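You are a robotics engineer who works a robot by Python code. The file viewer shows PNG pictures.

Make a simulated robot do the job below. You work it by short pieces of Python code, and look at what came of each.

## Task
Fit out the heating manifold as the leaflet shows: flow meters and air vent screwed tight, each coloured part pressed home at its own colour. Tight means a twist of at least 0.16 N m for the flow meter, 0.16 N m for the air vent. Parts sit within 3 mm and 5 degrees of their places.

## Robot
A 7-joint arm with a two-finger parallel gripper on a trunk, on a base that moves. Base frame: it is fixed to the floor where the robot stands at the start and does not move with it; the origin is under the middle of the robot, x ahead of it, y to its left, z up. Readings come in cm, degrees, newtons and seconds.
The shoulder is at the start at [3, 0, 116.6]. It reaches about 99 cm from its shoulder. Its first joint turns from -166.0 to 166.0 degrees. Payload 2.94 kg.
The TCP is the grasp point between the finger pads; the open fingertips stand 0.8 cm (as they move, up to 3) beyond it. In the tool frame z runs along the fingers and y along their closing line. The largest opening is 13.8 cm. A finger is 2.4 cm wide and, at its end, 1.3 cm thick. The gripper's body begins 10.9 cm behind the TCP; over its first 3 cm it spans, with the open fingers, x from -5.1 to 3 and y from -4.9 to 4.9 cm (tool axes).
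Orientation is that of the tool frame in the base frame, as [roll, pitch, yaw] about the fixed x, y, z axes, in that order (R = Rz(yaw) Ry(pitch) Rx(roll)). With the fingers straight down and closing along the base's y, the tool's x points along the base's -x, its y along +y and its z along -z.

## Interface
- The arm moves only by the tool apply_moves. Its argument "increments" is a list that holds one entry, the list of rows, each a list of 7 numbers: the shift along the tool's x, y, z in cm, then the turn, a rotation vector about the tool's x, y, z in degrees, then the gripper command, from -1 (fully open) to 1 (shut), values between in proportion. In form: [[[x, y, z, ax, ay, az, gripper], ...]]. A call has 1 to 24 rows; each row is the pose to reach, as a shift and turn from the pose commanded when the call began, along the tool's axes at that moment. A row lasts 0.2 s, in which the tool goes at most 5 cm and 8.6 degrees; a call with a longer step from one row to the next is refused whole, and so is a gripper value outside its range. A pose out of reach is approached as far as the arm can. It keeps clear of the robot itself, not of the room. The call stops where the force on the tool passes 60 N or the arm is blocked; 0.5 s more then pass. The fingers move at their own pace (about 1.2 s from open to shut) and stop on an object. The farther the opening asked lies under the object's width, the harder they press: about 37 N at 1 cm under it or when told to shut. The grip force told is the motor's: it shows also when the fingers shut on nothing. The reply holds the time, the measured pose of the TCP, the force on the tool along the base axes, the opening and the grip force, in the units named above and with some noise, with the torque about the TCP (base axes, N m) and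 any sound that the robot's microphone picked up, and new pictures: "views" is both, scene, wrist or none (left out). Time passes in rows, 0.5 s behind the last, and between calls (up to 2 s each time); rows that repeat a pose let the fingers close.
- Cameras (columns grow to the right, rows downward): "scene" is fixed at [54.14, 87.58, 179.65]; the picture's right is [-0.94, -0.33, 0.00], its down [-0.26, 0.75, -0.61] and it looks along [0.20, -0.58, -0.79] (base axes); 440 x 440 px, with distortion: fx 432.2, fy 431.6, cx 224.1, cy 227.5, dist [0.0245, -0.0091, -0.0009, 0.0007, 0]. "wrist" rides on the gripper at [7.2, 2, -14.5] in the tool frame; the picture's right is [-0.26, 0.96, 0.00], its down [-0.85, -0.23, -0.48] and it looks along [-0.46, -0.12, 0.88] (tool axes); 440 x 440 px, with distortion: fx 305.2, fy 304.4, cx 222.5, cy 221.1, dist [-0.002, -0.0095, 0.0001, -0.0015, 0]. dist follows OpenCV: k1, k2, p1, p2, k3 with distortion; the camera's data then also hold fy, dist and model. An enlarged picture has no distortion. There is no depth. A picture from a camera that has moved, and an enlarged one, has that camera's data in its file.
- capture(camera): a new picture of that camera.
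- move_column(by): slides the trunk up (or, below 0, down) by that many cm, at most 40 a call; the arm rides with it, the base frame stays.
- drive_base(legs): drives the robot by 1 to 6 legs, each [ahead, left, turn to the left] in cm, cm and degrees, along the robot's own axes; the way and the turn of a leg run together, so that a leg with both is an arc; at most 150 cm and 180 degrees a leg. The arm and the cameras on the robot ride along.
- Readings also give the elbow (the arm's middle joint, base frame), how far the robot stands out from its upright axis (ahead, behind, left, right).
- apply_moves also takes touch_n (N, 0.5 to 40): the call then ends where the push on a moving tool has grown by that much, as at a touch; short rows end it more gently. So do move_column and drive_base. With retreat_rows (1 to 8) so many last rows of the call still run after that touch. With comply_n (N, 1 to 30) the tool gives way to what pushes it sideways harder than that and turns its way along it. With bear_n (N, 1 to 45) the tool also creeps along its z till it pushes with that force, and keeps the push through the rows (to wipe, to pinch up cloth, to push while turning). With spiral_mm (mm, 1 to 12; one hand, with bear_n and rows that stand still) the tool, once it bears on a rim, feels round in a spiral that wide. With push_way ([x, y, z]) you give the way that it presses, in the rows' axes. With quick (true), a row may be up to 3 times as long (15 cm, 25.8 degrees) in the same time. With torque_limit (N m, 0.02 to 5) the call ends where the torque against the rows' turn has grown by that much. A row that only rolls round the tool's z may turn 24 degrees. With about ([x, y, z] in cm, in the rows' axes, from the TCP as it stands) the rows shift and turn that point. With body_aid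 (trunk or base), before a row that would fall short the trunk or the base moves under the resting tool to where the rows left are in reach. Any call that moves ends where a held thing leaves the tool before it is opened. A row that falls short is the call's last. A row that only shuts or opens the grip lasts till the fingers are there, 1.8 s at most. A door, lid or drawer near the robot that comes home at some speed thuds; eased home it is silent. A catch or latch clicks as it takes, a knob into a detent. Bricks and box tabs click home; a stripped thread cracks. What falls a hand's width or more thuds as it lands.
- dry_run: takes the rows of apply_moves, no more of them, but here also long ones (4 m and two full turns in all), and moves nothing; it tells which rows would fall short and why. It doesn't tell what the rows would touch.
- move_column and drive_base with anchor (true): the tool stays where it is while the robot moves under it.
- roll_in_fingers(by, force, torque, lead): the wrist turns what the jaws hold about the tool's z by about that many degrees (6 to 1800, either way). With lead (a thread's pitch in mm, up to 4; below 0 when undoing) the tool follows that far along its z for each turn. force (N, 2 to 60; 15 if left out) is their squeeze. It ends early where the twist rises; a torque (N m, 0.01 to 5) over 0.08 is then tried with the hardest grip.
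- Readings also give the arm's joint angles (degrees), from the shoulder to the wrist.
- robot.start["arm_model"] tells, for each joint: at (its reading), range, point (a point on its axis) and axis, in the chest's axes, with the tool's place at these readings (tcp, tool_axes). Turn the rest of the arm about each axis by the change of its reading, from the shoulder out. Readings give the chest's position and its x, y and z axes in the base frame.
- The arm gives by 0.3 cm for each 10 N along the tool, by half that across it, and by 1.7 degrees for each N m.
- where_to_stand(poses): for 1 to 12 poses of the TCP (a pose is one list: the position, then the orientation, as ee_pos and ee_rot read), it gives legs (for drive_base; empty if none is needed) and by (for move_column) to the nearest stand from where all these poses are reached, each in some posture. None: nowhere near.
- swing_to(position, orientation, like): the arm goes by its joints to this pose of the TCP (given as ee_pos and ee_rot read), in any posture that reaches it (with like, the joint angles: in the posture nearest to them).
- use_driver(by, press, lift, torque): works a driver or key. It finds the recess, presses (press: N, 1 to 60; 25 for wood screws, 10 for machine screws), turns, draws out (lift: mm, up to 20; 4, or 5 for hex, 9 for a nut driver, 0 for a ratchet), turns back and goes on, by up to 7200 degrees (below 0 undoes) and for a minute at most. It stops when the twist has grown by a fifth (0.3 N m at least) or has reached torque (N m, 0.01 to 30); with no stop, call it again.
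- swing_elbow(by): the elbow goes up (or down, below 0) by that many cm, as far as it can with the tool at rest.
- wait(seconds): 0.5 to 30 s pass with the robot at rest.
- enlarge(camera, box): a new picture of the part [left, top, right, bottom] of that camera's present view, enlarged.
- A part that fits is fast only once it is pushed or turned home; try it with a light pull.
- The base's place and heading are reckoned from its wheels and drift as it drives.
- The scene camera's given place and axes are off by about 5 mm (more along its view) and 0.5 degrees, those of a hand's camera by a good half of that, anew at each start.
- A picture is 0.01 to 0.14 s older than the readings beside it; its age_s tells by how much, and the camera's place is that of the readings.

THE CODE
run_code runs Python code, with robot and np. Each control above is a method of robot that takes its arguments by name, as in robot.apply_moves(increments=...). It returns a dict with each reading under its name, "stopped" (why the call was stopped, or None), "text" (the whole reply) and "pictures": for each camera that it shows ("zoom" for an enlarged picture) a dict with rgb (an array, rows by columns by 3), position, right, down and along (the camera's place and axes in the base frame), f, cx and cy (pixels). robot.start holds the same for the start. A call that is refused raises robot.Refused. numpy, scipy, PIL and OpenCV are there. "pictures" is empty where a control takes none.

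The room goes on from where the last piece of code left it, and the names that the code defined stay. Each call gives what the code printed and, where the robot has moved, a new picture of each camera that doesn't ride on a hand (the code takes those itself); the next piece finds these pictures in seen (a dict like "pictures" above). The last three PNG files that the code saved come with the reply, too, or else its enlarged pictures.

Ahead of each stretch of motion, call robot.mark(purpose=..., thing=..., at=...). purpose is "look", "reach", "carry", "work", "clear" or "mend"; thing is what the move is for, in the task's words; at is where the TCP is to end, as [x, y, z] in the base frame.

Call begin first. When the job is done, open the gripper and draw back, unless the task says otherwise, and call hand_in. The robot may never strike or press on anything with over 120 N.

Request:
begin()

```text
The code runs in /workdir/runs/start0.
t: 0.0
ee_pos: [37.95, -27.27, 112.6]
ee_rot: [180.0, 0.1, 180.0]
ft_force: [0.3, -0.2, 0.5]
ft_torque: [0.0, 0.0, 0.01]
width: 13.8
gripper_force: 0.1
joint angles: [27.3, 12.4, -12.4, 102.1, 2.9, 65.8, -40.6]
elbow: [12.48, -5.95, 151.42]
trunk travel left (down, up): [-38.6, 6.7]
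robot x, y, heading: [0.19, -0.09, -0.1]
stands out: [42.9, 28.3, 28.3, 36.6]
chest position: [-0.02, -0.08, 116.66]
chest axes: [[1.0, 0.0, 0.0], [0.0, 1.0, 0.0], [0.0, 0.0, 1.0]]
at 0 s; pictures: scene
```

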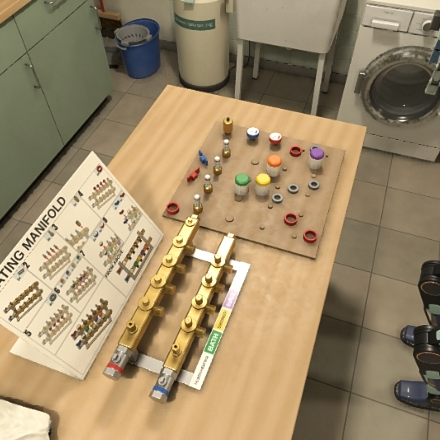

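```python
from PIL import Image
import json
print(robot.start.keys())
for k,v in robot.start.items():
    if k not in('pictures',): print(k, v)
def save(p,name):
    Image.fromarray(p['rgb']).save(name)
r=robot.enlarge(camera='scene',box=[0,140,180,380])
z=r['pictures']['zoom']; print({k:v for k,v in z.items() if k!='rgb'}, z['rgb'].shape)
save(z,'a.png')
r=robot.enlarge(camera='scene',box=[155,100,355,270]); save(r['pictures']['zoom'],'b.png')
r=robot.capture(camera='wrist'); save(r['pictures']['wrist'],'c.png')
print({k:v for k,v in r['pictures']['wrist'].items() if k!='rgb'})
```

```text
dict_keys(['stopped', 'text', 't', 'ee_pos', 'ee_rot', 'ft_force', 'ft_torque', 'width', 'gripper_force', 'joint angles', 'elbow', 'trunk travel left (down, up)', 'robot x, y, heading', 'stands out', 'chest position', 'chest axes', 'pictures', 'arm_model'])
stopped None
text t: 0.0
ee_pos: [37.95, -27.27, 112.6]
ee_rot: [180.0, 0.1, 180.0]
ft_force: [0.3, -0.2, 0.5]
ft_torque: [0.0, 0.0, 0.01]
width: 13.8
gripper_force: 0.1
joint angles: [27.3, 12.4, -12.4, 102.1, 2.9, 65.8, -40.6]
elbow: [12.48, -5.95, 151.42]
trunk travel left (down, up): [-38.6, 6.7]
robot x, y, heading: [0.19, -0.09, -0.1]
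stands out: [42.9, 28.3, 28.3, 36.6]
chest position: [-0.02, -0.08, 116.66]
chest axes: [[1.0, 0.0, 0.0], [0.0, 1.0, 0.0], [0.0, 0.0, 1.0]]
t 0.0
ee_pos [37.95, -27.27, 112.6]
ee_rot [180.0, 0.1, 180.0]
ft_force [0.3, -0.2, 0.5]
ft_torque [0.0, 0.0, 0.01]
width 13.8
gripper_force 0.1
joint angles [27.3, 12.4, -12.4, 102.1, 2.9, 65.8, -40.6]
elbow [12.48, -5.95, 151.42]
trunk travel left (down, up) [-38.6, 6.7]
robot x, y, heading [0.19, -0.09, -0.1]
stands out [42.9, 28.3, 28.3, 36.6]
chest position [-0.02, -0.08, 116.66]
chest axes [[1.0, 0.0, 0.0], [0.0, 1.0, 0.0], [0.0, 0.0, 1.0]]
arm_model {'at': [27.27, 12.4, -12.44, 102.13, 2.91, 65.79, -40.62], 'range': [[-164.0, 164.0], [-84.0, 118.0], [-147.0, 147.0], [2.0, 147.0], [-164.0, 164.0], [-115.0, 115.0], [-172.0, 172.0]], 'point': [[3.0, 0.0, -14.0], [3.0, 0.0, 0.0], [5.06, -1.06, 10.55], [12.43, -5.69, 34.44], [21.36, -13.12, 32.96], [37.84, -27.25, 23.2], [37.84, -27.25, 16.2]], 'axis': [[0.0, 0.0, -1.0], [0.4582, 0.8888, 0.0], [0.1909, -0.0984, 0.9767], [0.6344, 0.7716, -0.0462], [0.6922, -0.5938, -0.4102], [0.6511, 0.759, 0.0001], [0.0, 0.0001, -1.0]], 'slides': [False, False, False, False, False, False, False], 'tcp': [37.84, -27.25, -4.0], 'tool_axes': [[-1.0, 0.0001, 0.0], [0.0001, 1.0, 0.0001], [0.0, 0.0001, -1.0]]}
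{'position': array([ 54.14,  87.58, 179.65]), 'right': array([-0.9432, -0.3322,  0.    ]), 'down': array([-0.263 ,  0.7467, -0.611 ]), 'along': array([ 0.203 , -0.5763, -0.7916]), 'f': 792.8, 'cx': 416.4, 'cy': 160.3, 'age_s': 0.056} (440, 440, 3)
{'position': array([ 30.73, -25.42, 127.12]), 'right': array([ 2.630e-01,  9.648e-01, -9.000e-04]), 'down': array([ 0.8488, -0.2308,  0.4758]), 'along': array([ 0.4589, -0.1259, -0.8796]), 'f': 305.2, 'cx': 222.5, 'cy': 221.1, 'fy': 304.4, 'dist': array([-0.002 , -0.0095,  0.0001, -0.0015,  0.    ]), 'model': 'radial', 'age_s': 0.015}
at 0 s; pictures: a.png, b.png, c.png
```

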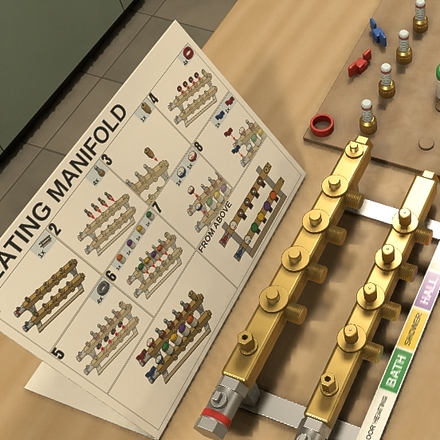

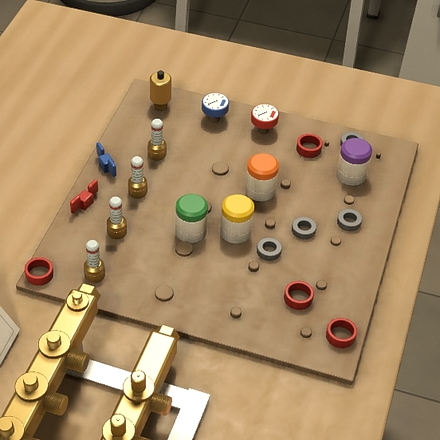

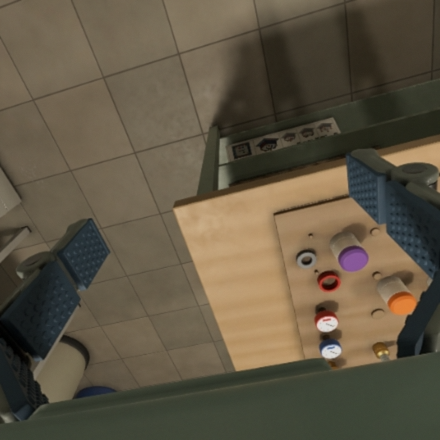

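```python
import cv2
def zoom(cam,box,name,scale=2):
    r=robot.enlarge(camera=cam,box=box); z=r['pictures']['zoom']
    im=Image.fromarray(z['rgb']); im=im.resize((im.width*scale,im.height*scale),Image.LANCZOS); im.save(name); return z
z1=zoom('scene',[0,255,75,330],'a.png')
z2=zoom('scene',[35,205,110,280],'b.png')
z3=zoom('scene',[70,155,145,230],'c.png')
```

```text
at 0 s; pictures: a.png, b.png, c.png
```

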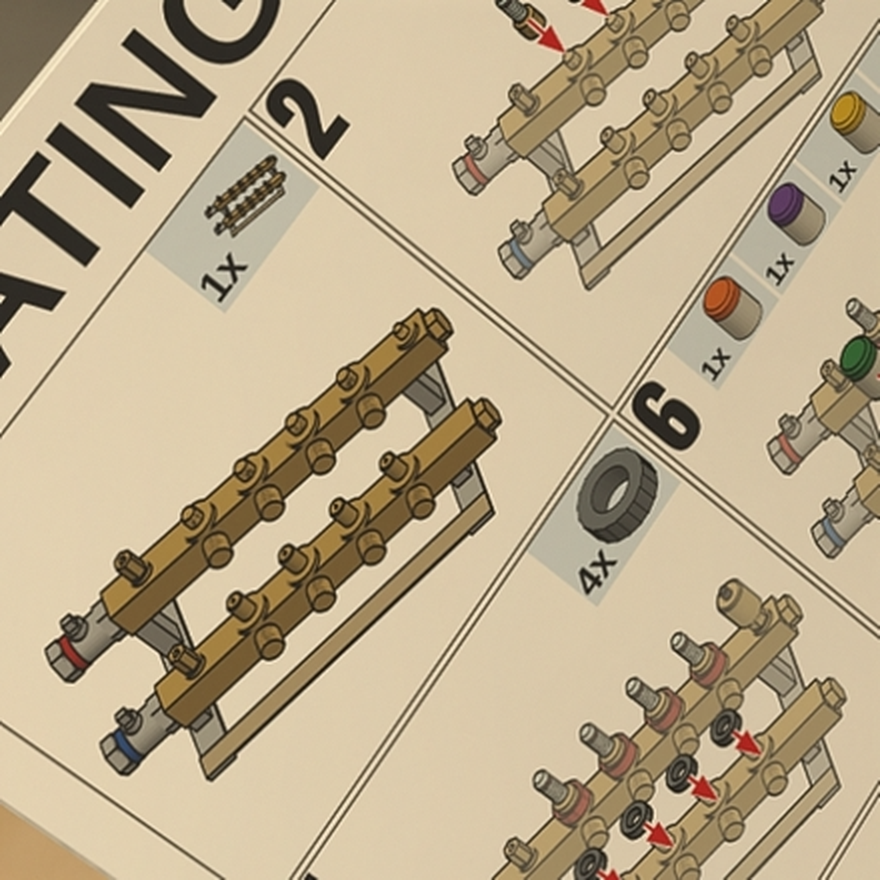

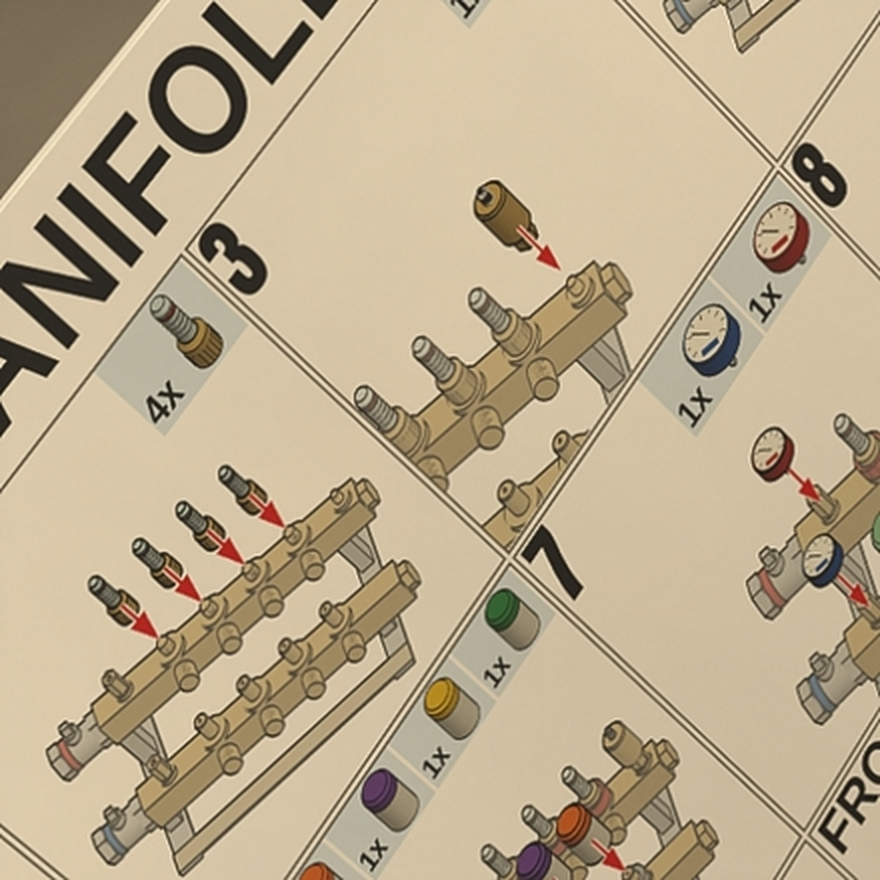

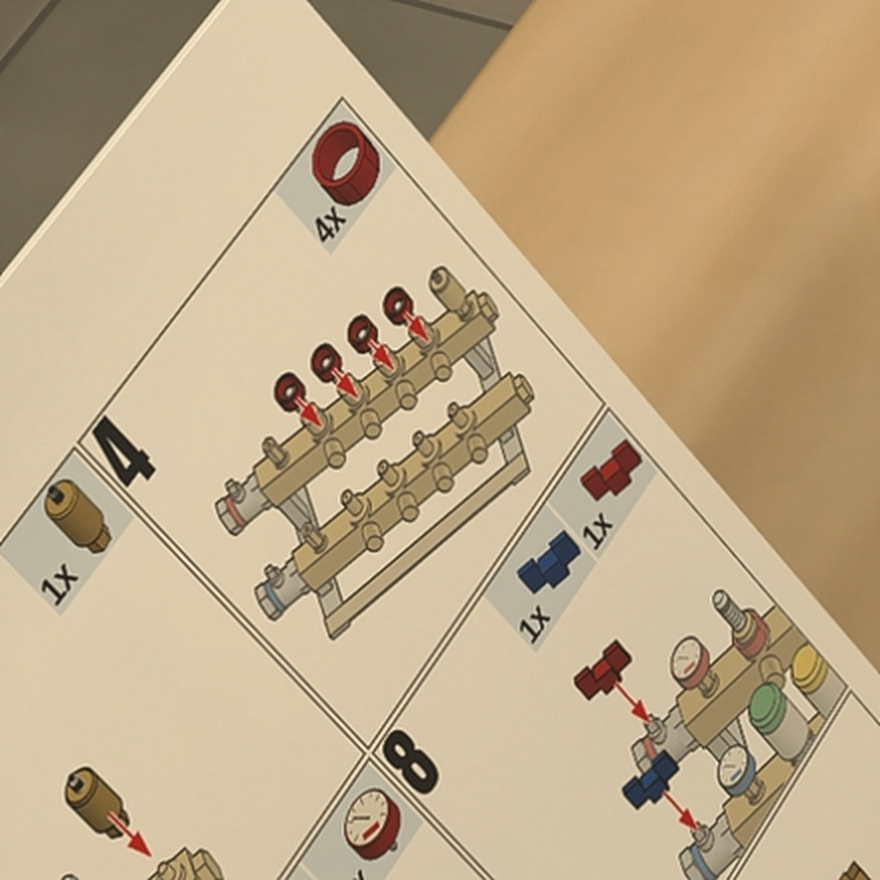

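```python
z4=zoom('scene',[15,290,90,365],'a.png')
z5=zoom('scene',[50,240,125,315],'b.png')
z6=zoom('scene',[90,195,165,270],'c.png')
```

```text
at 0 s; pictures: a.png, b.png, c.png
```

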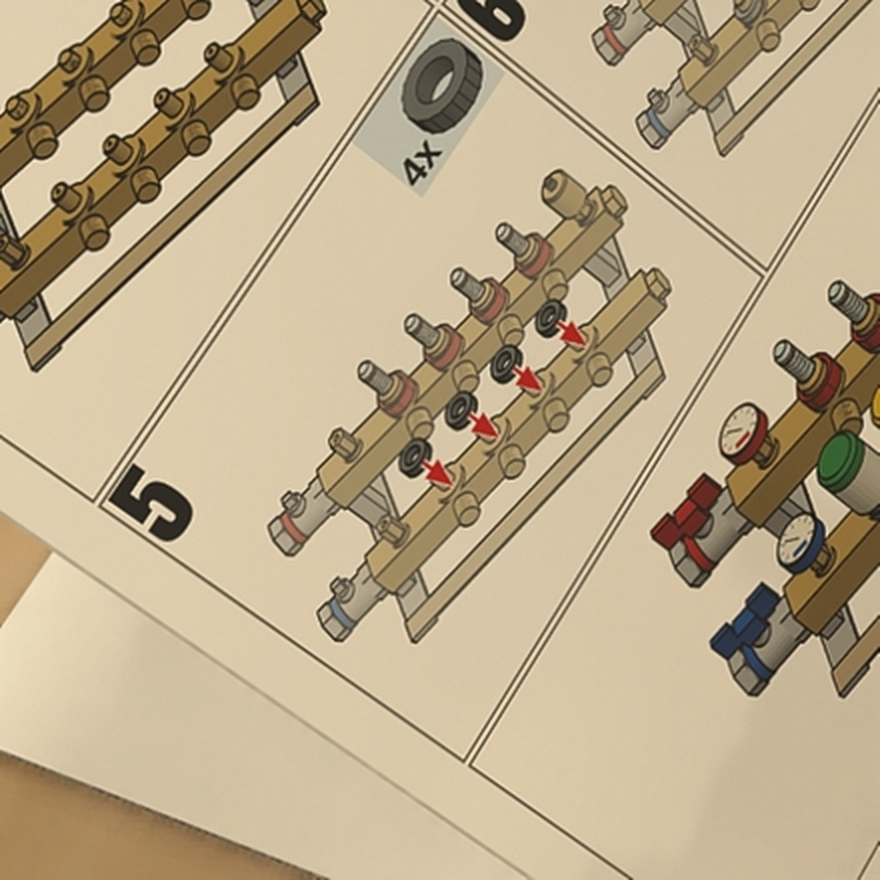

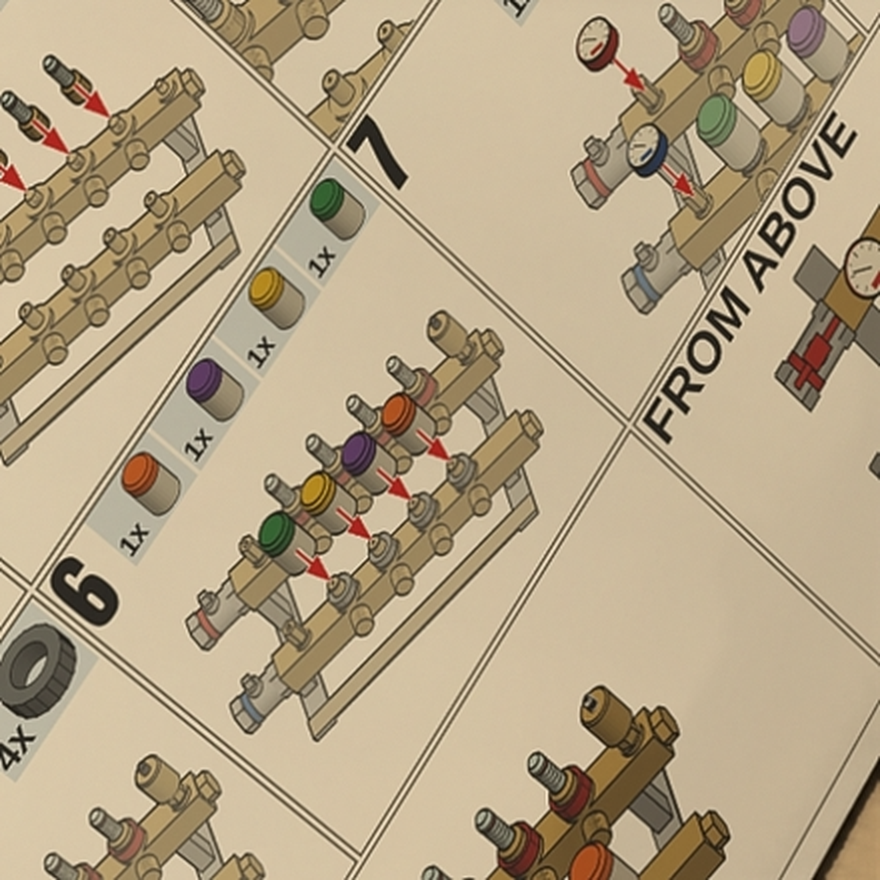

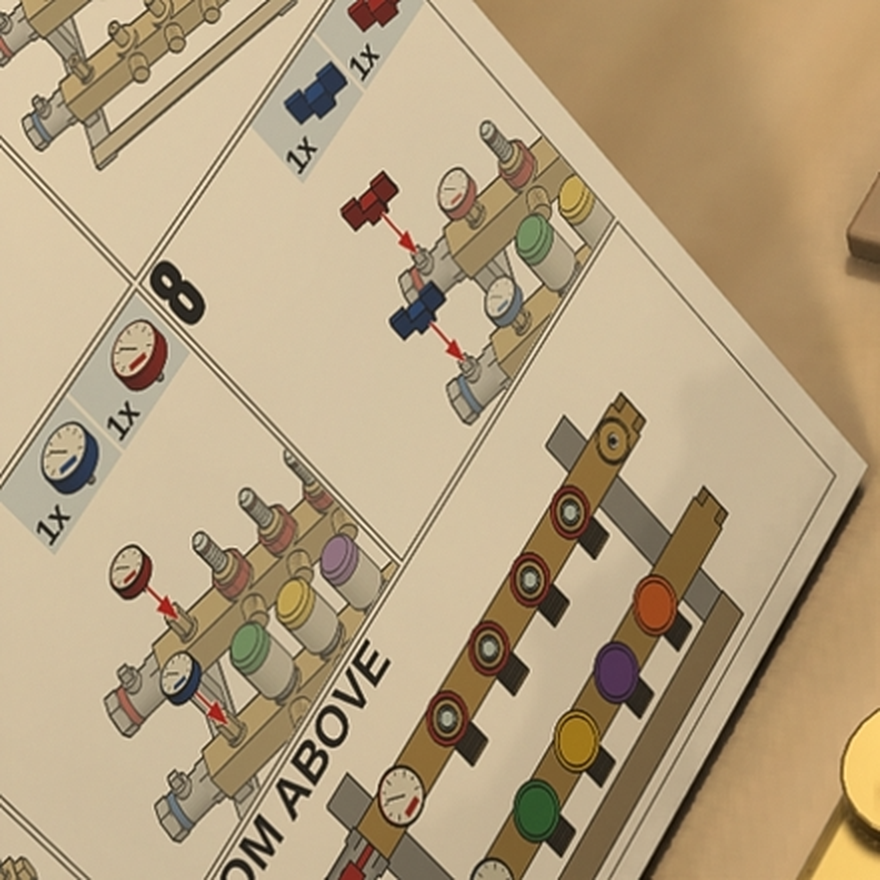

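```python
z7=zoom('scene',[55,290,130,365],'a.png')
z8=zoom('scene',[95,222,170,297],'b.png')
z9=zoom('scene',[85,205,285,405],'c.png')
```

```text
at 0 s; pictures: a.png, b.png, c.png
```

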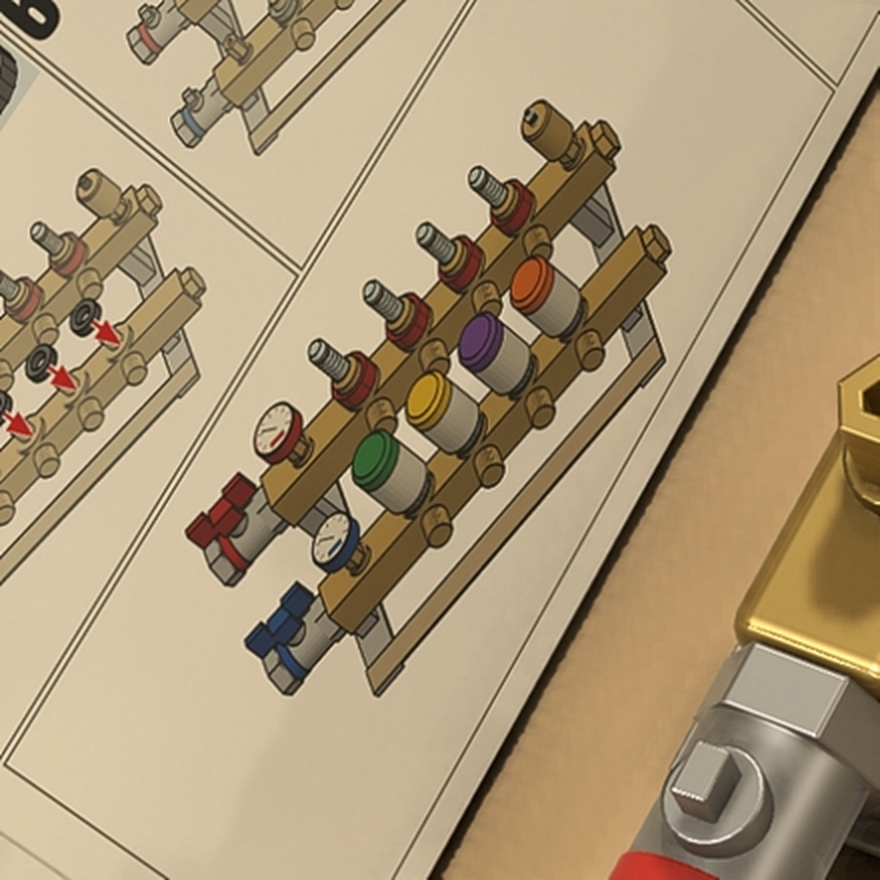

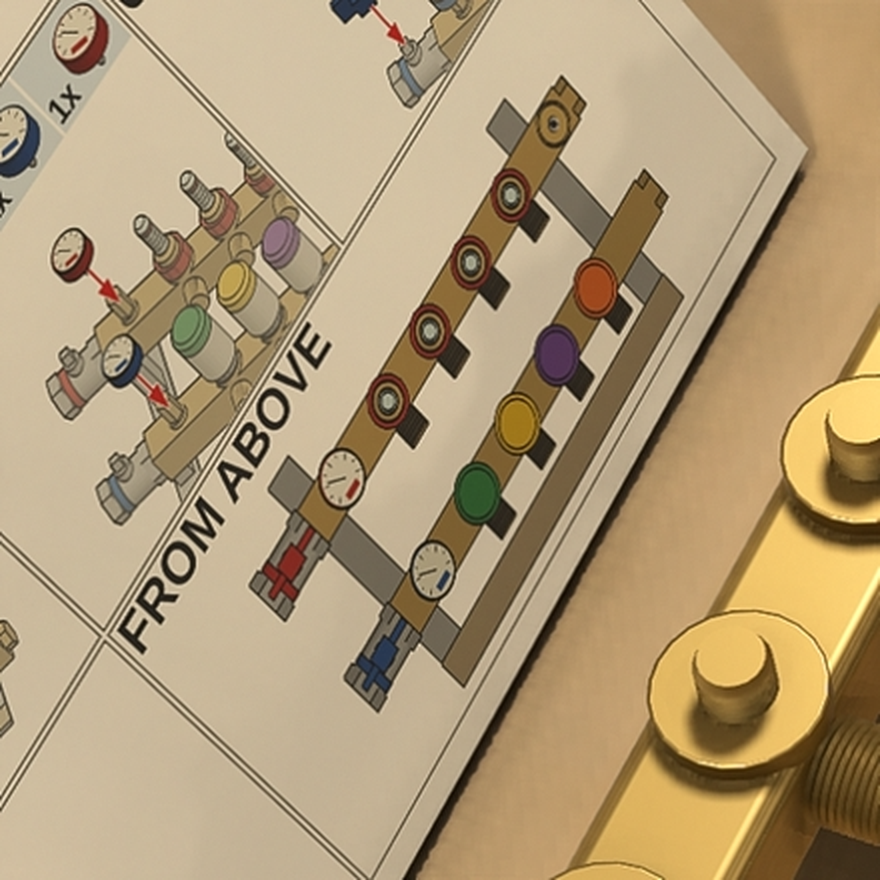

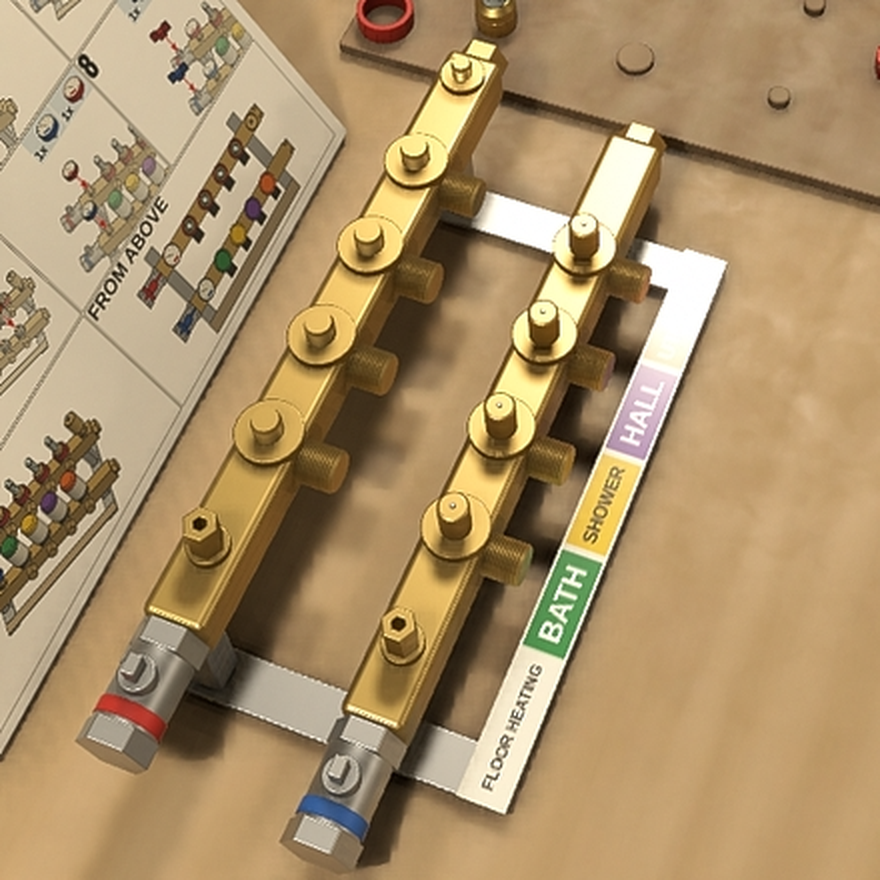

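```python
zA=zoom('scene',[160,145,235,220],'a.png')
zB=zoom('scene',[210,105,285,180],'b.png')
zC=zoom('scene',[262,130,337,205],'c.png')
```

```text
at 0 s; pictures: a.png, b.png, c.png
```

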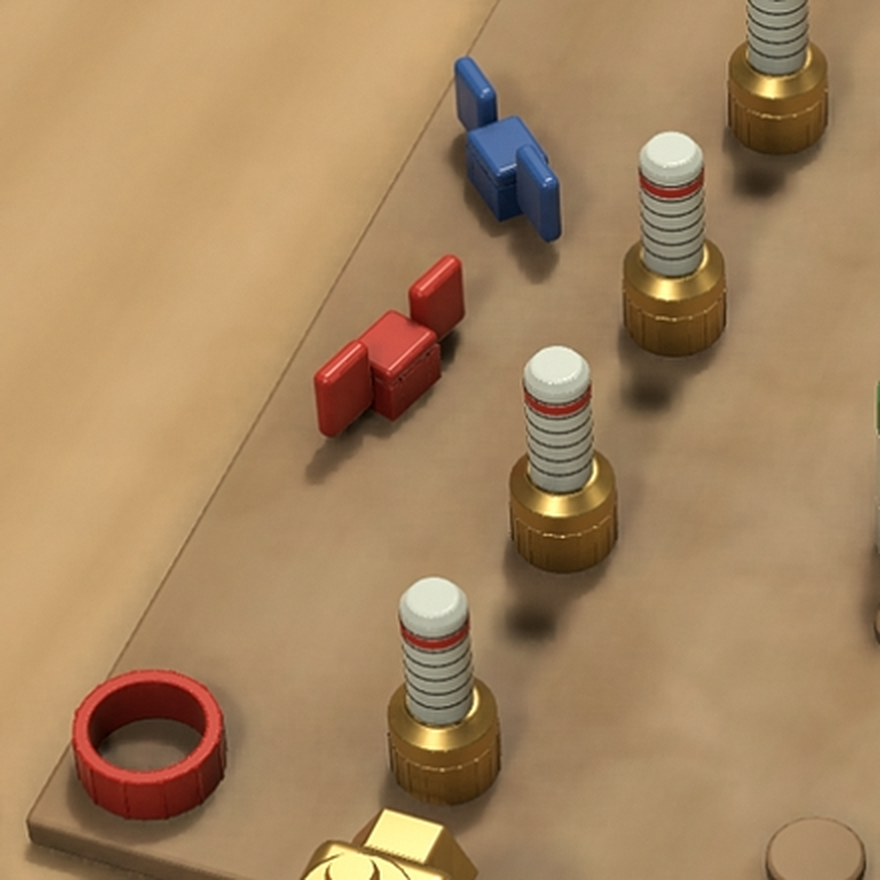

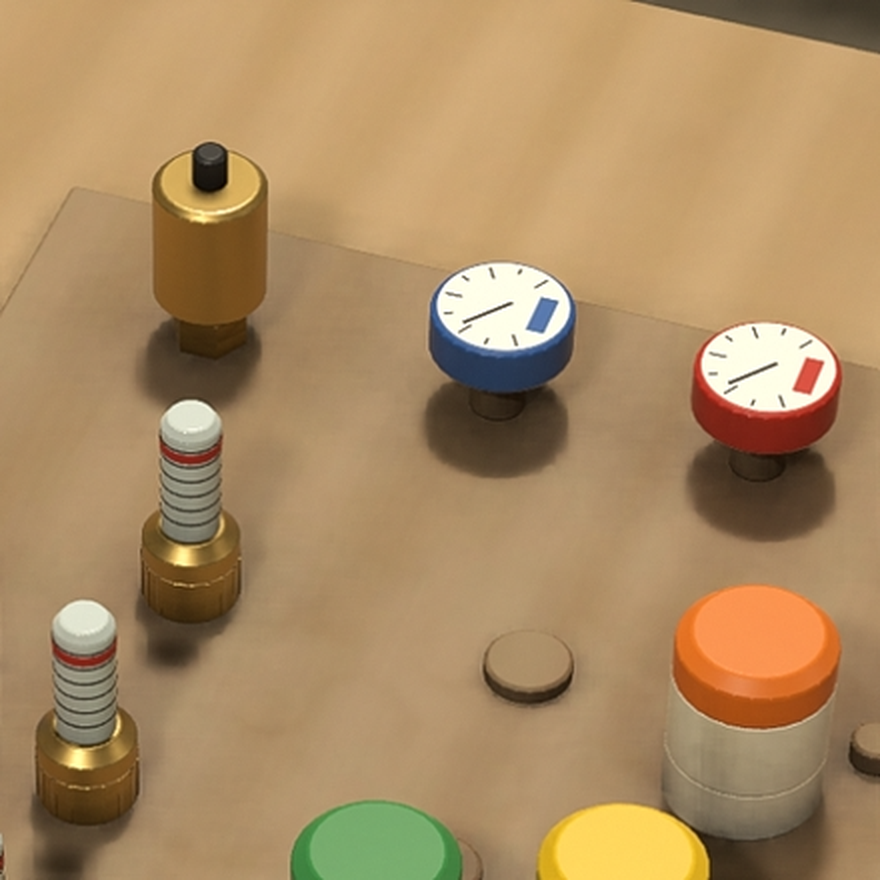

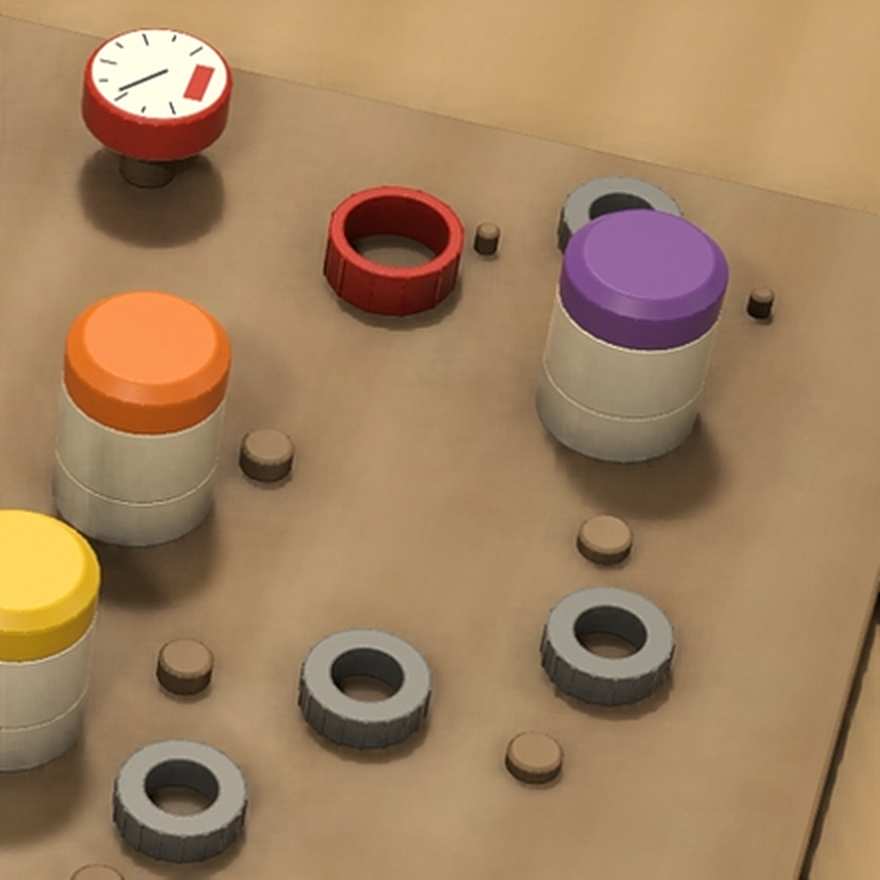

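```python
zD=zoom('scene',[222,160,322,260],'a.png')
zE=zoom('scene',[100,320,190,410],'b.png')
zF=zoom('scene',[150,210,245,305],'c.png')
```

```text
at 0 s; pictures: a.png, b.png, c.png
```

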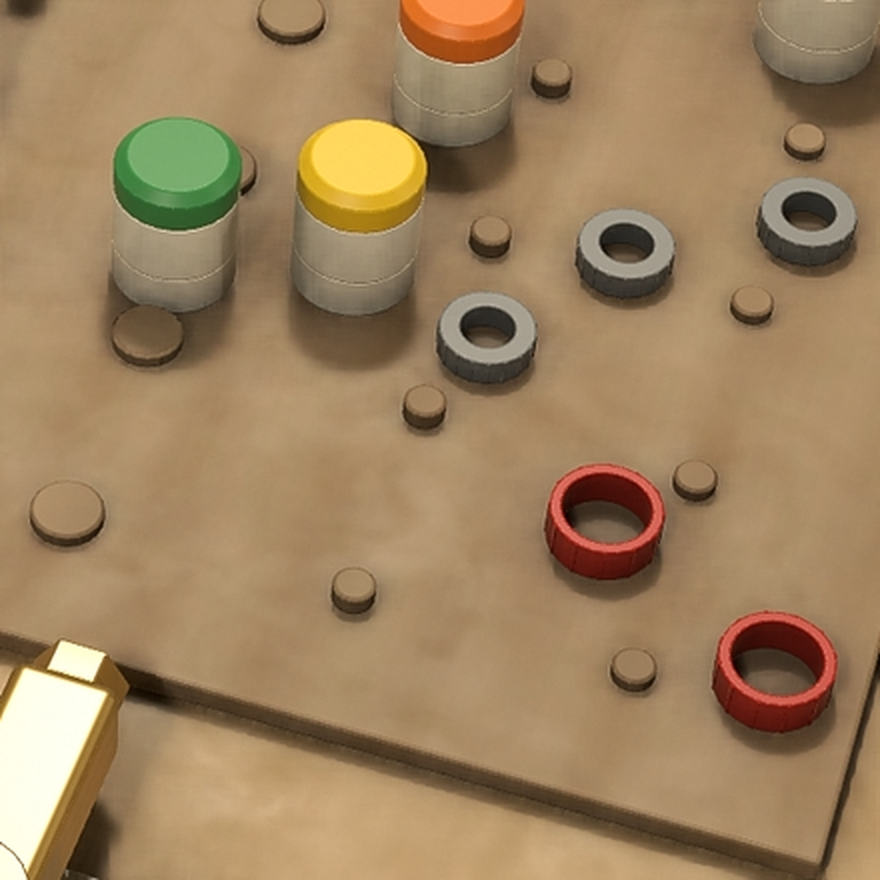

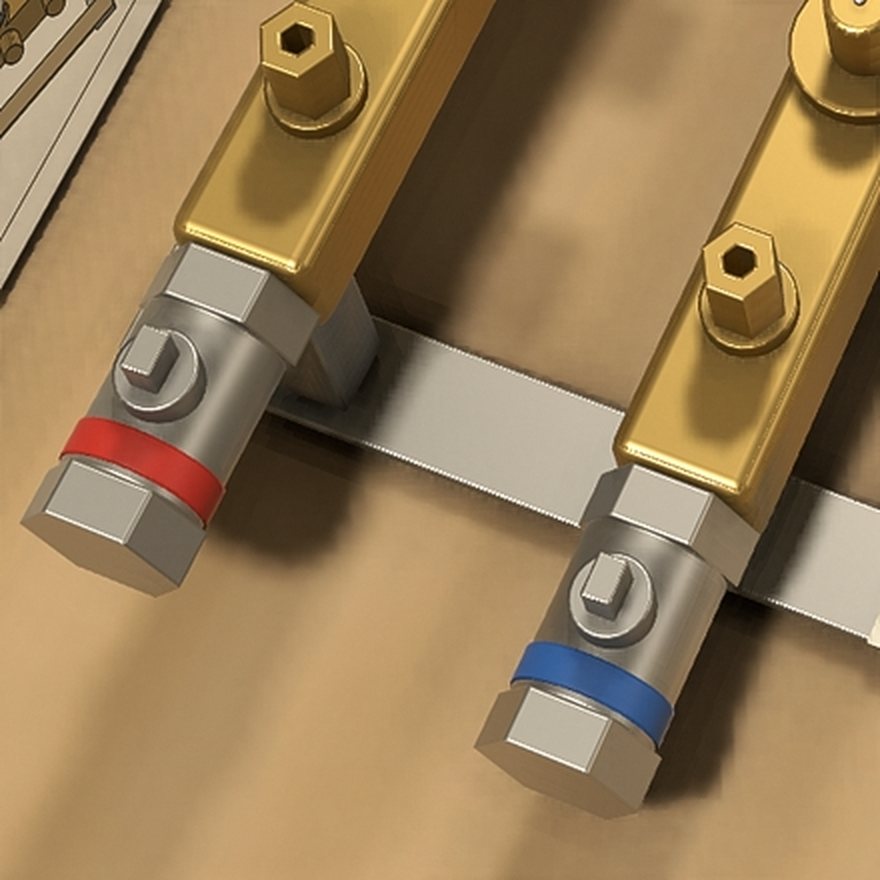

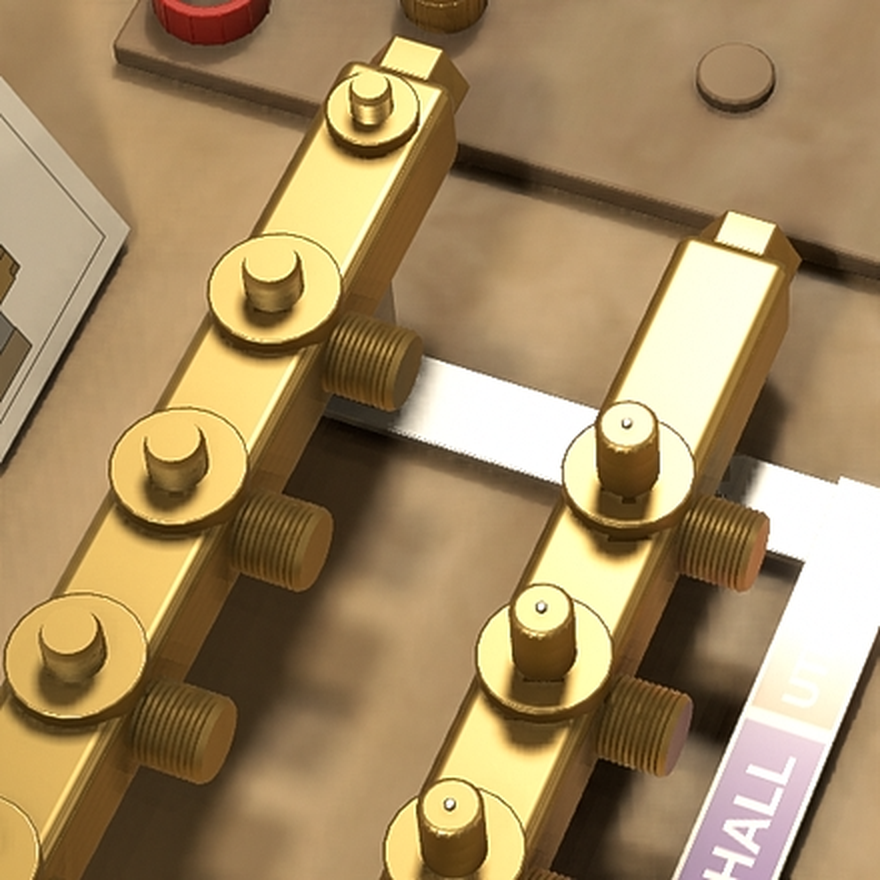

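```python
wA=zoom('wrist',[215,85,355,225],'a.png')
wB=zoom('wrist',[280,225,430,375],'b.png')
zG=zoom('scene',[300,0,440,140],'c.png')
print({k:v for k,v in wB.items() if k!='rgb'})
```

```text
{'position': array([ 30.73, -25.42, 127.12]), 'right': array([ 2.630e-01,  9.648e-01, -9.000e-04]), 'down': array([ 0.8488, -0.2308,  0.4758]), 'along': array([ 0.4589, -0.1259, -0.8796]), 'f': 883.3, 'cx': -166.8, 'cy': -11.0, 'age_s': 0.015}
at 0 s; pictures: a.png, b.png, c.png
```

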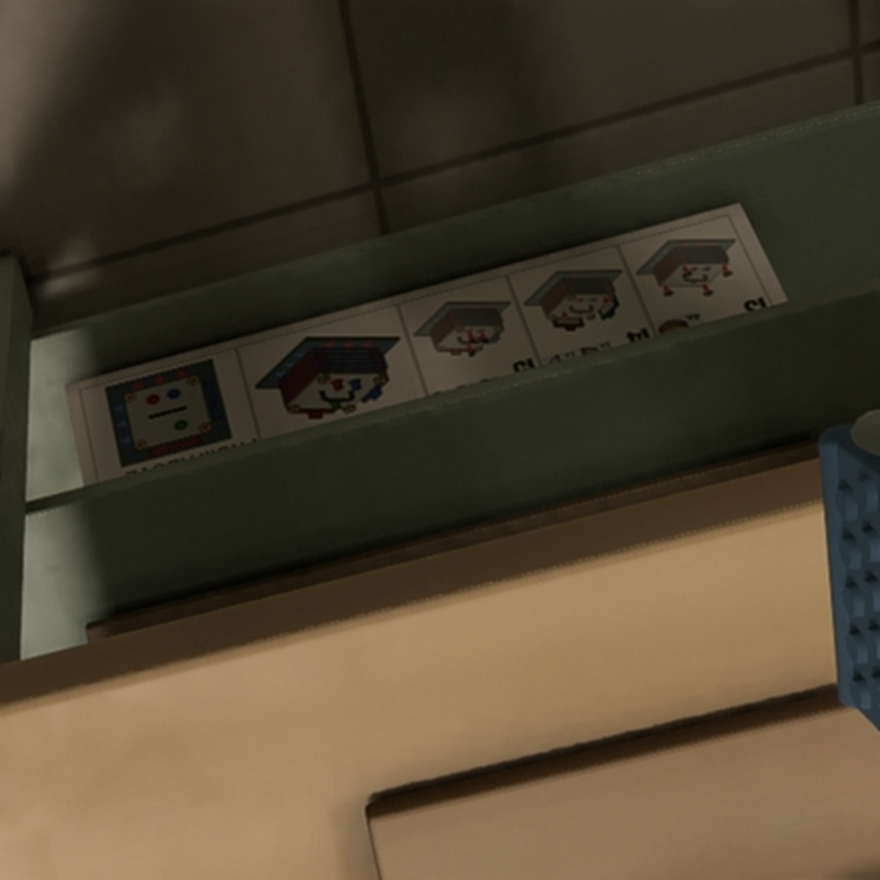

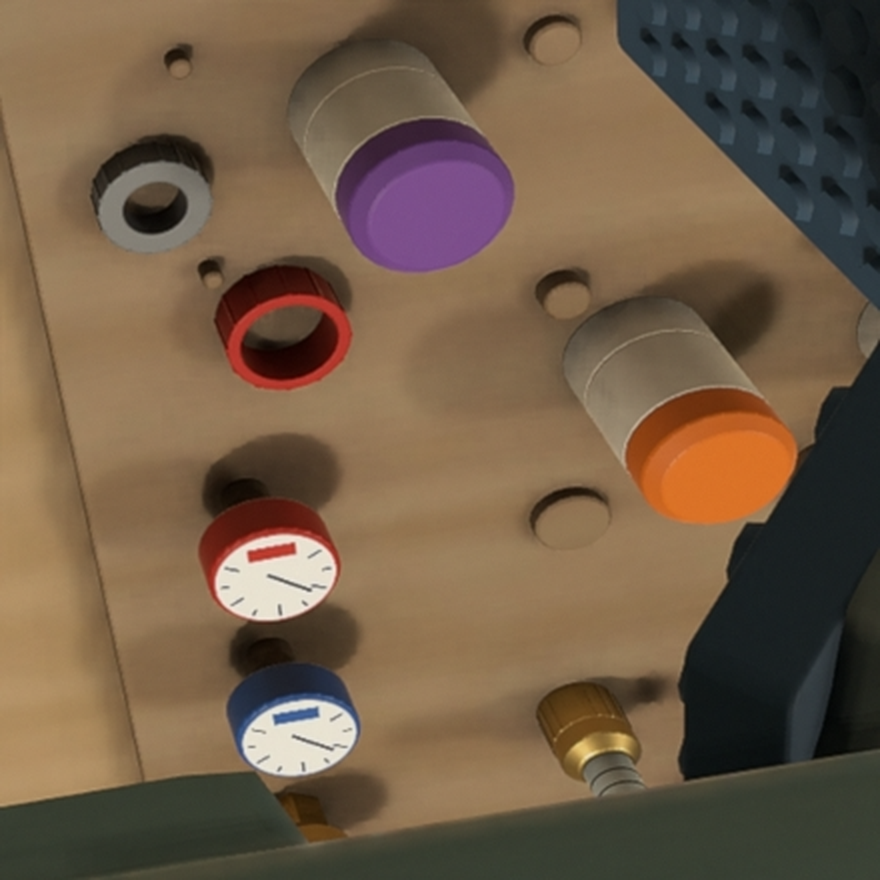

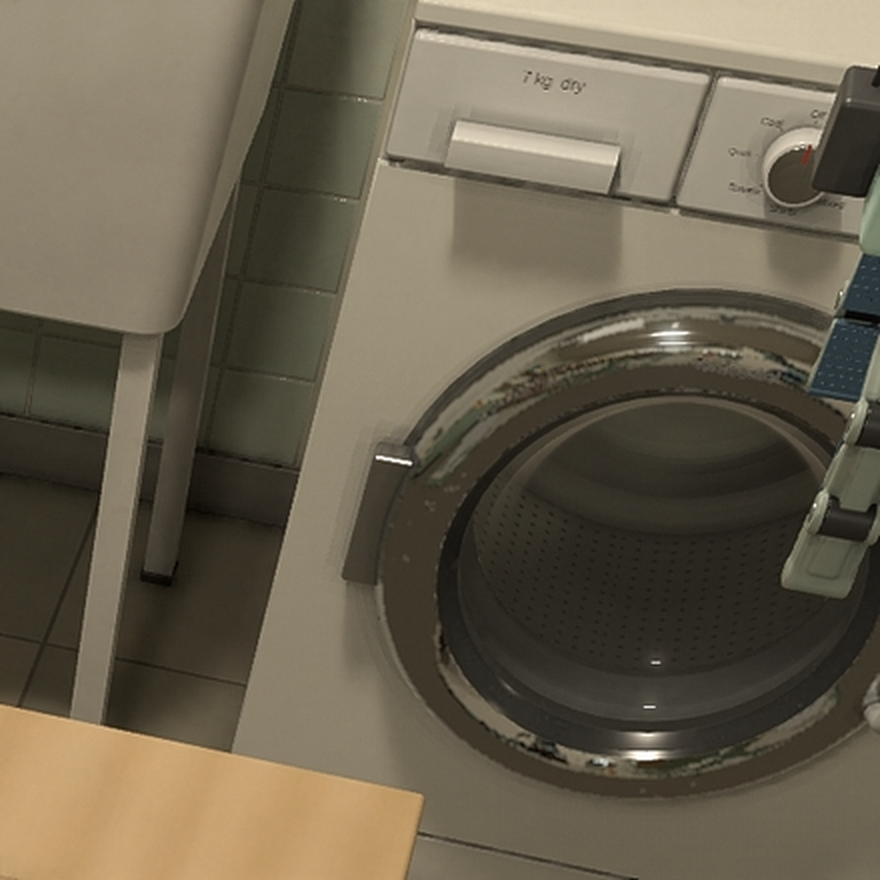

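```python
from scipy.spatial.transform import Rotation as Rot
from scipy.optimize import least_squares
np.set_printoptions(precision=2,suppress=True,linewidth=160)
def ray(z,u,v,s=2):
    u=(u+0.5)/s-0.5; v=(v+0.5)/s-0.5
    x=(u-z['cx'])/z['f']; y=(v-z['cy'])/z.get('fy',z['f'])
    if 'dist' in z and z['dist'] is not None:
        p=cv2.undistortPoints(np.array([[[x,y]]],float),np.eye(3),np.array(z['dist'],float))[0,0]; x,y=p
    d=np.array(z['along'])+x*np.array(z['right'])+y*np.array(z['down'])
    return np.array(z['position'],float), d/np.linalg.norm(d)
def tri(*rays):
    A=np.zeros((3,3));b=np.zeros(3)
    for o,d in rays:
        M=np.eye(3)-np.outer(d,d);A+=M;b+=M@o
    p=np.linalg.solve(A,b)
    return p,[round(float(np.linalg.norm(np.cross(p-o,d))),2) for o,d in rays]
def atz(r,h):
    o,d=r; return o+d*(h-o[2])/d[2]
print('purple top',tri(ray(zC,645,258),ray(wB,435,214)))
print('orange top',tri(ray(zC,149,339),ray(wB,721,474)))
print('red th',tri(ray(zC,159,73),ray(wB,274,577)))
print('blue th',tri(ray(zB,503,305),ray(wB,298,737)))
print('red ring',tri(ray(zC,396,232),ray(wB,289,341)))
print('peg',tri(ray(zB,528,659),ray(wB,572,522)))
print('peg',tri(ray(zC,605,533),ray(wB,555,44)))
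print('peg',tri(ray(zC,487,232),ray(wB,213,279)))
print('table corner',tri(ray(zG,422,796),ray(seen['scene'] if False else robot.capture(camera='wrist')['pictures']['wrist'],174,208,1)))
```

```text
purple top (array([ 60.57, -13.66,  90.93]), [0.49, 0.49])
orange top (array([71.69, -6.65, 90.81]), [0.41, 0.41])
red th (array([ 74.47, -18.55,  89.1 ]), [0.39, 0.39])
blue th (array([ 81.91, -18.57,  89.06]), [0.33, 0.33])
red ring (array([ 67.29, -16.77,  87.11]), [0.45, 0.45])
peg (array([78.08, -8.69, 86.02]), [0.39, 0.39])
peg (array([59.78, -8.62, 86.06]), [0.52, 0.52])
peg (array([ 65.1 , -18.47,  86.34]), [0.47, 0.47])
table corner (array([ 47.93, -37.68,  85.21]), [0.53, 0.53])
at 0 s; pictures: none, as the robot has not moved
```

```python
S=robot.start['pictures']['scene']
print({k:v for k,v in S.items() if k!='rgb'})
zb=85.8
for n,(z,u,v,h) in dict(fm1=(zA,444,770,zb),fm2=(zA,564,535,zb),fm3=(zA,675,320,zb),fm4=(zA,778,120,zb),vent=(zB,212,340,zb),
  redH=(zA,400,395,zb),blueH=(zA,508,195,zb),rr1=(zA,148,720,zb+1.4),rr2=(zC,396,232,zb+1.4),rr3=(zD,605,507,zb+1.4),rr4=(zD,776,657,zb+1.4),
  g1=(zD,487,328,zb+.9),g2=(zD,626,244,zb+.9),g3=(zD,808,212,zb+.9),g4=(zC,620,218,zb+.9),green=(zD,177,155,90.9),yellow=(zD,363,157,90.9)).items():
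    print(n,atz(ray(z,u,v),h))
for h in (90,92,94):
  print(h)
  for n,(u,v) in dict(v=(461,73),f4=(415,160),f3=(370,243),f2=(320,335),f1=(267,432),thr=(201,523),hr=(133,670),a4=(583,245),a3=(544,332),a2=(501,425),a1=(455,527),thb=(399,622),hb=(338,770)).items():
    print('  ',n,atz(ray(z9,u,v),h))
for n,(u,v) in dict(c1=(366,126),c2=(168,85),c3=(295,439),leafA=(163,236),leafB=(83,379),leafC=(10,351)).items():
    print(n,atz(ray(S,u,v,1),85.1))
print('strip',atz(ray(z9,727,262),85.5),atz(ray(z9,507,812),85.5))
```

```text
{'position': array([ 54.14,  87.58, 179.65]), 'right': array([-0.94, -0.33,  0.  ]), 'down': array([-0.26,  0.75, -0.61]), 'along': array([ 0.2 , -0.58, -0.79]), 'f': 432.2, 'cx': 224.1, 'cy': 227.5, 'fy': 431.6, 'dist': array([ 0.02, -0.01, -0.  ,  0.  ,  0.  ]), 'model': 'radial', 'age_s': 0.056}
fm1 [87.23 16.03 85.8 ]
fm2 [87.21  7.9  85.8 ]
fm3 [87.16 -0.11 85.8 ]
fm4 [87.12 -8.11 85.8 ]
vent [ 89.89 -17.83  85.8 ]
redH [92.89  4.76 85.8 ]
blueH [92.92 -3.01 85.8 ]
rr1 [93.99 18.   87.2 ]
rr2 [ 66.93 -16.2   87.2 ]
rr3 [61.73 10.96 87.2 ]
rr4 [55.41 14.94 87.2 ]
g1 [67.24  4.49 86.7 ]
g2 [63.85 -0.66 86.7 ]
g3 [58.45 -4.11 86.7 ]
g4 [ 61.44 -19.31  86.7 ]
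green [78.08  4.34 90.9 ]
yellow [72.37  2.42 90.9 ]
90
   v [86.37 23.41 90.  ]
   f4 [86.45 30.28 90.  ]
   f3 [86.58 36.43 90.  ]
   f2 [86.72 42.81 90.  ]
   f1 [86.87 49.08 90.  ]
   thr [87.79 54.86 90.  ]
   hr [87.39 62.84 90.  ]
   a4 [75.24 32.58 90.  ]
   a3 [75.31 38.59 90.  ]
   a2 [75.45 44.62 90.  ]
   a1 [75.54 50.78 90.  ]
   thb [76.23 56.34 90.  ]
   hb [76.06 63.93 90.  ]
92
   v [85.65 24.85 92.  ]
   f4 [85.73 31.56 92.  ]
   f3 [85.85 37.57 92.  ]
   f2 [85.99 43.81 92.  ]
   f1 [86.14 49.94 92.  ]
   thr [87.04 55.59 92.  ]
   hr [86.65 63.39 92.  ]
   a4 [74.76 33.81 92.  ]
   a3 [74.84 39.68 92.  ]
   a2 [74.98 45.58 92.  ]
   a1 [75.06 51.6  92.  ]
   thb [75.73 57.04 92.  ]
   hb [75.57 64.46 92.  ]
94
   v [84.93 26.28 94.  ]
   f4 [85.01 32.84 94.  ]
   f3 [85.13 38.72 94.  ]
   f2 [85.27 44.81 94.  ]
   f1 [85.41 50.8  94.  ]
   thr [86.29 56.32 94.  ]
   hr [85.91 63.94 94.  ]
   a4 [74.29 35.03 94.  ]
   a3 [74.37 40.78 94.  ]
   a2 [74.5  46.54 94.  ]
   a1 [74.59 52.42 94.  ]
   thb [75.24 57.74 94.  ]
   hb [75.08 64.99 94.  ]
c1 [ 47.78 -37.71  85.1 ]
c2 [120.04 -37.12  85.1 ]
c3 [47.28 64.48 85.1 ]
leafA [93.1  27.03 85.1 ]
leafB [93.44 68.11 85.1 ]
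leafC [112.19  68.    85.1 ]
strip [67.93 28.13 85.5 ] [68.59 61.87 85.5 ]
at 0 s; pictures: none, as the robot has not moved
```

```python
zH=zoom('scene',[260,240,440,420],'a.png')
wC=zoom('wrist',[160,60,440,340],'b.png')
for u,v in [(396,390),(402,335),(420,265),(439,408)]:
    print(atz(ray(S,u,v,1),0),atz(ray(S,u,v,1),10))
def P(x,y,z,yaw=180): return [x,y,z,180,0,yaw]
for name,ps in dict(fm=[P(87.2,16,91),P(87.1,-8,91),P(85.3,51,98),P(85,33,98)],rr=[P(94,18,89)],vent=[P(90,-18,91),P(85,26,98)],h=[P(93,-3,90),P(75,65,97)],one=[P(87,16,91),P(85.3,51,100)]).items():
    try:
        r=robot.where_to_stand(poses=ps); print(name,r['text'])
    except Exception as e: print(name,e)
```

```text
[ 6.95 12.23 -0.  ] [ 9.57 16.42 10.  ]
[  6.85 -12.83   0.  ] [ 9.48 -7.24 10.  ]
[  2.04 -53.11   0.  ] [  4.94 -45.28  10.  ]
[-9.61 13.66  0.  ] [-6.06 17.77 10.  ]
fm legs: None
by: None
rr legs: None
by: None
vent legs: [[22.5, 0.0, 0.0]]
by: 0.0
h legs: None
by: None
one legs: [[22.5, 30.0, 0.0]]
by: 0.0
at 0 s; pictures: scene, a.png, b.png
```

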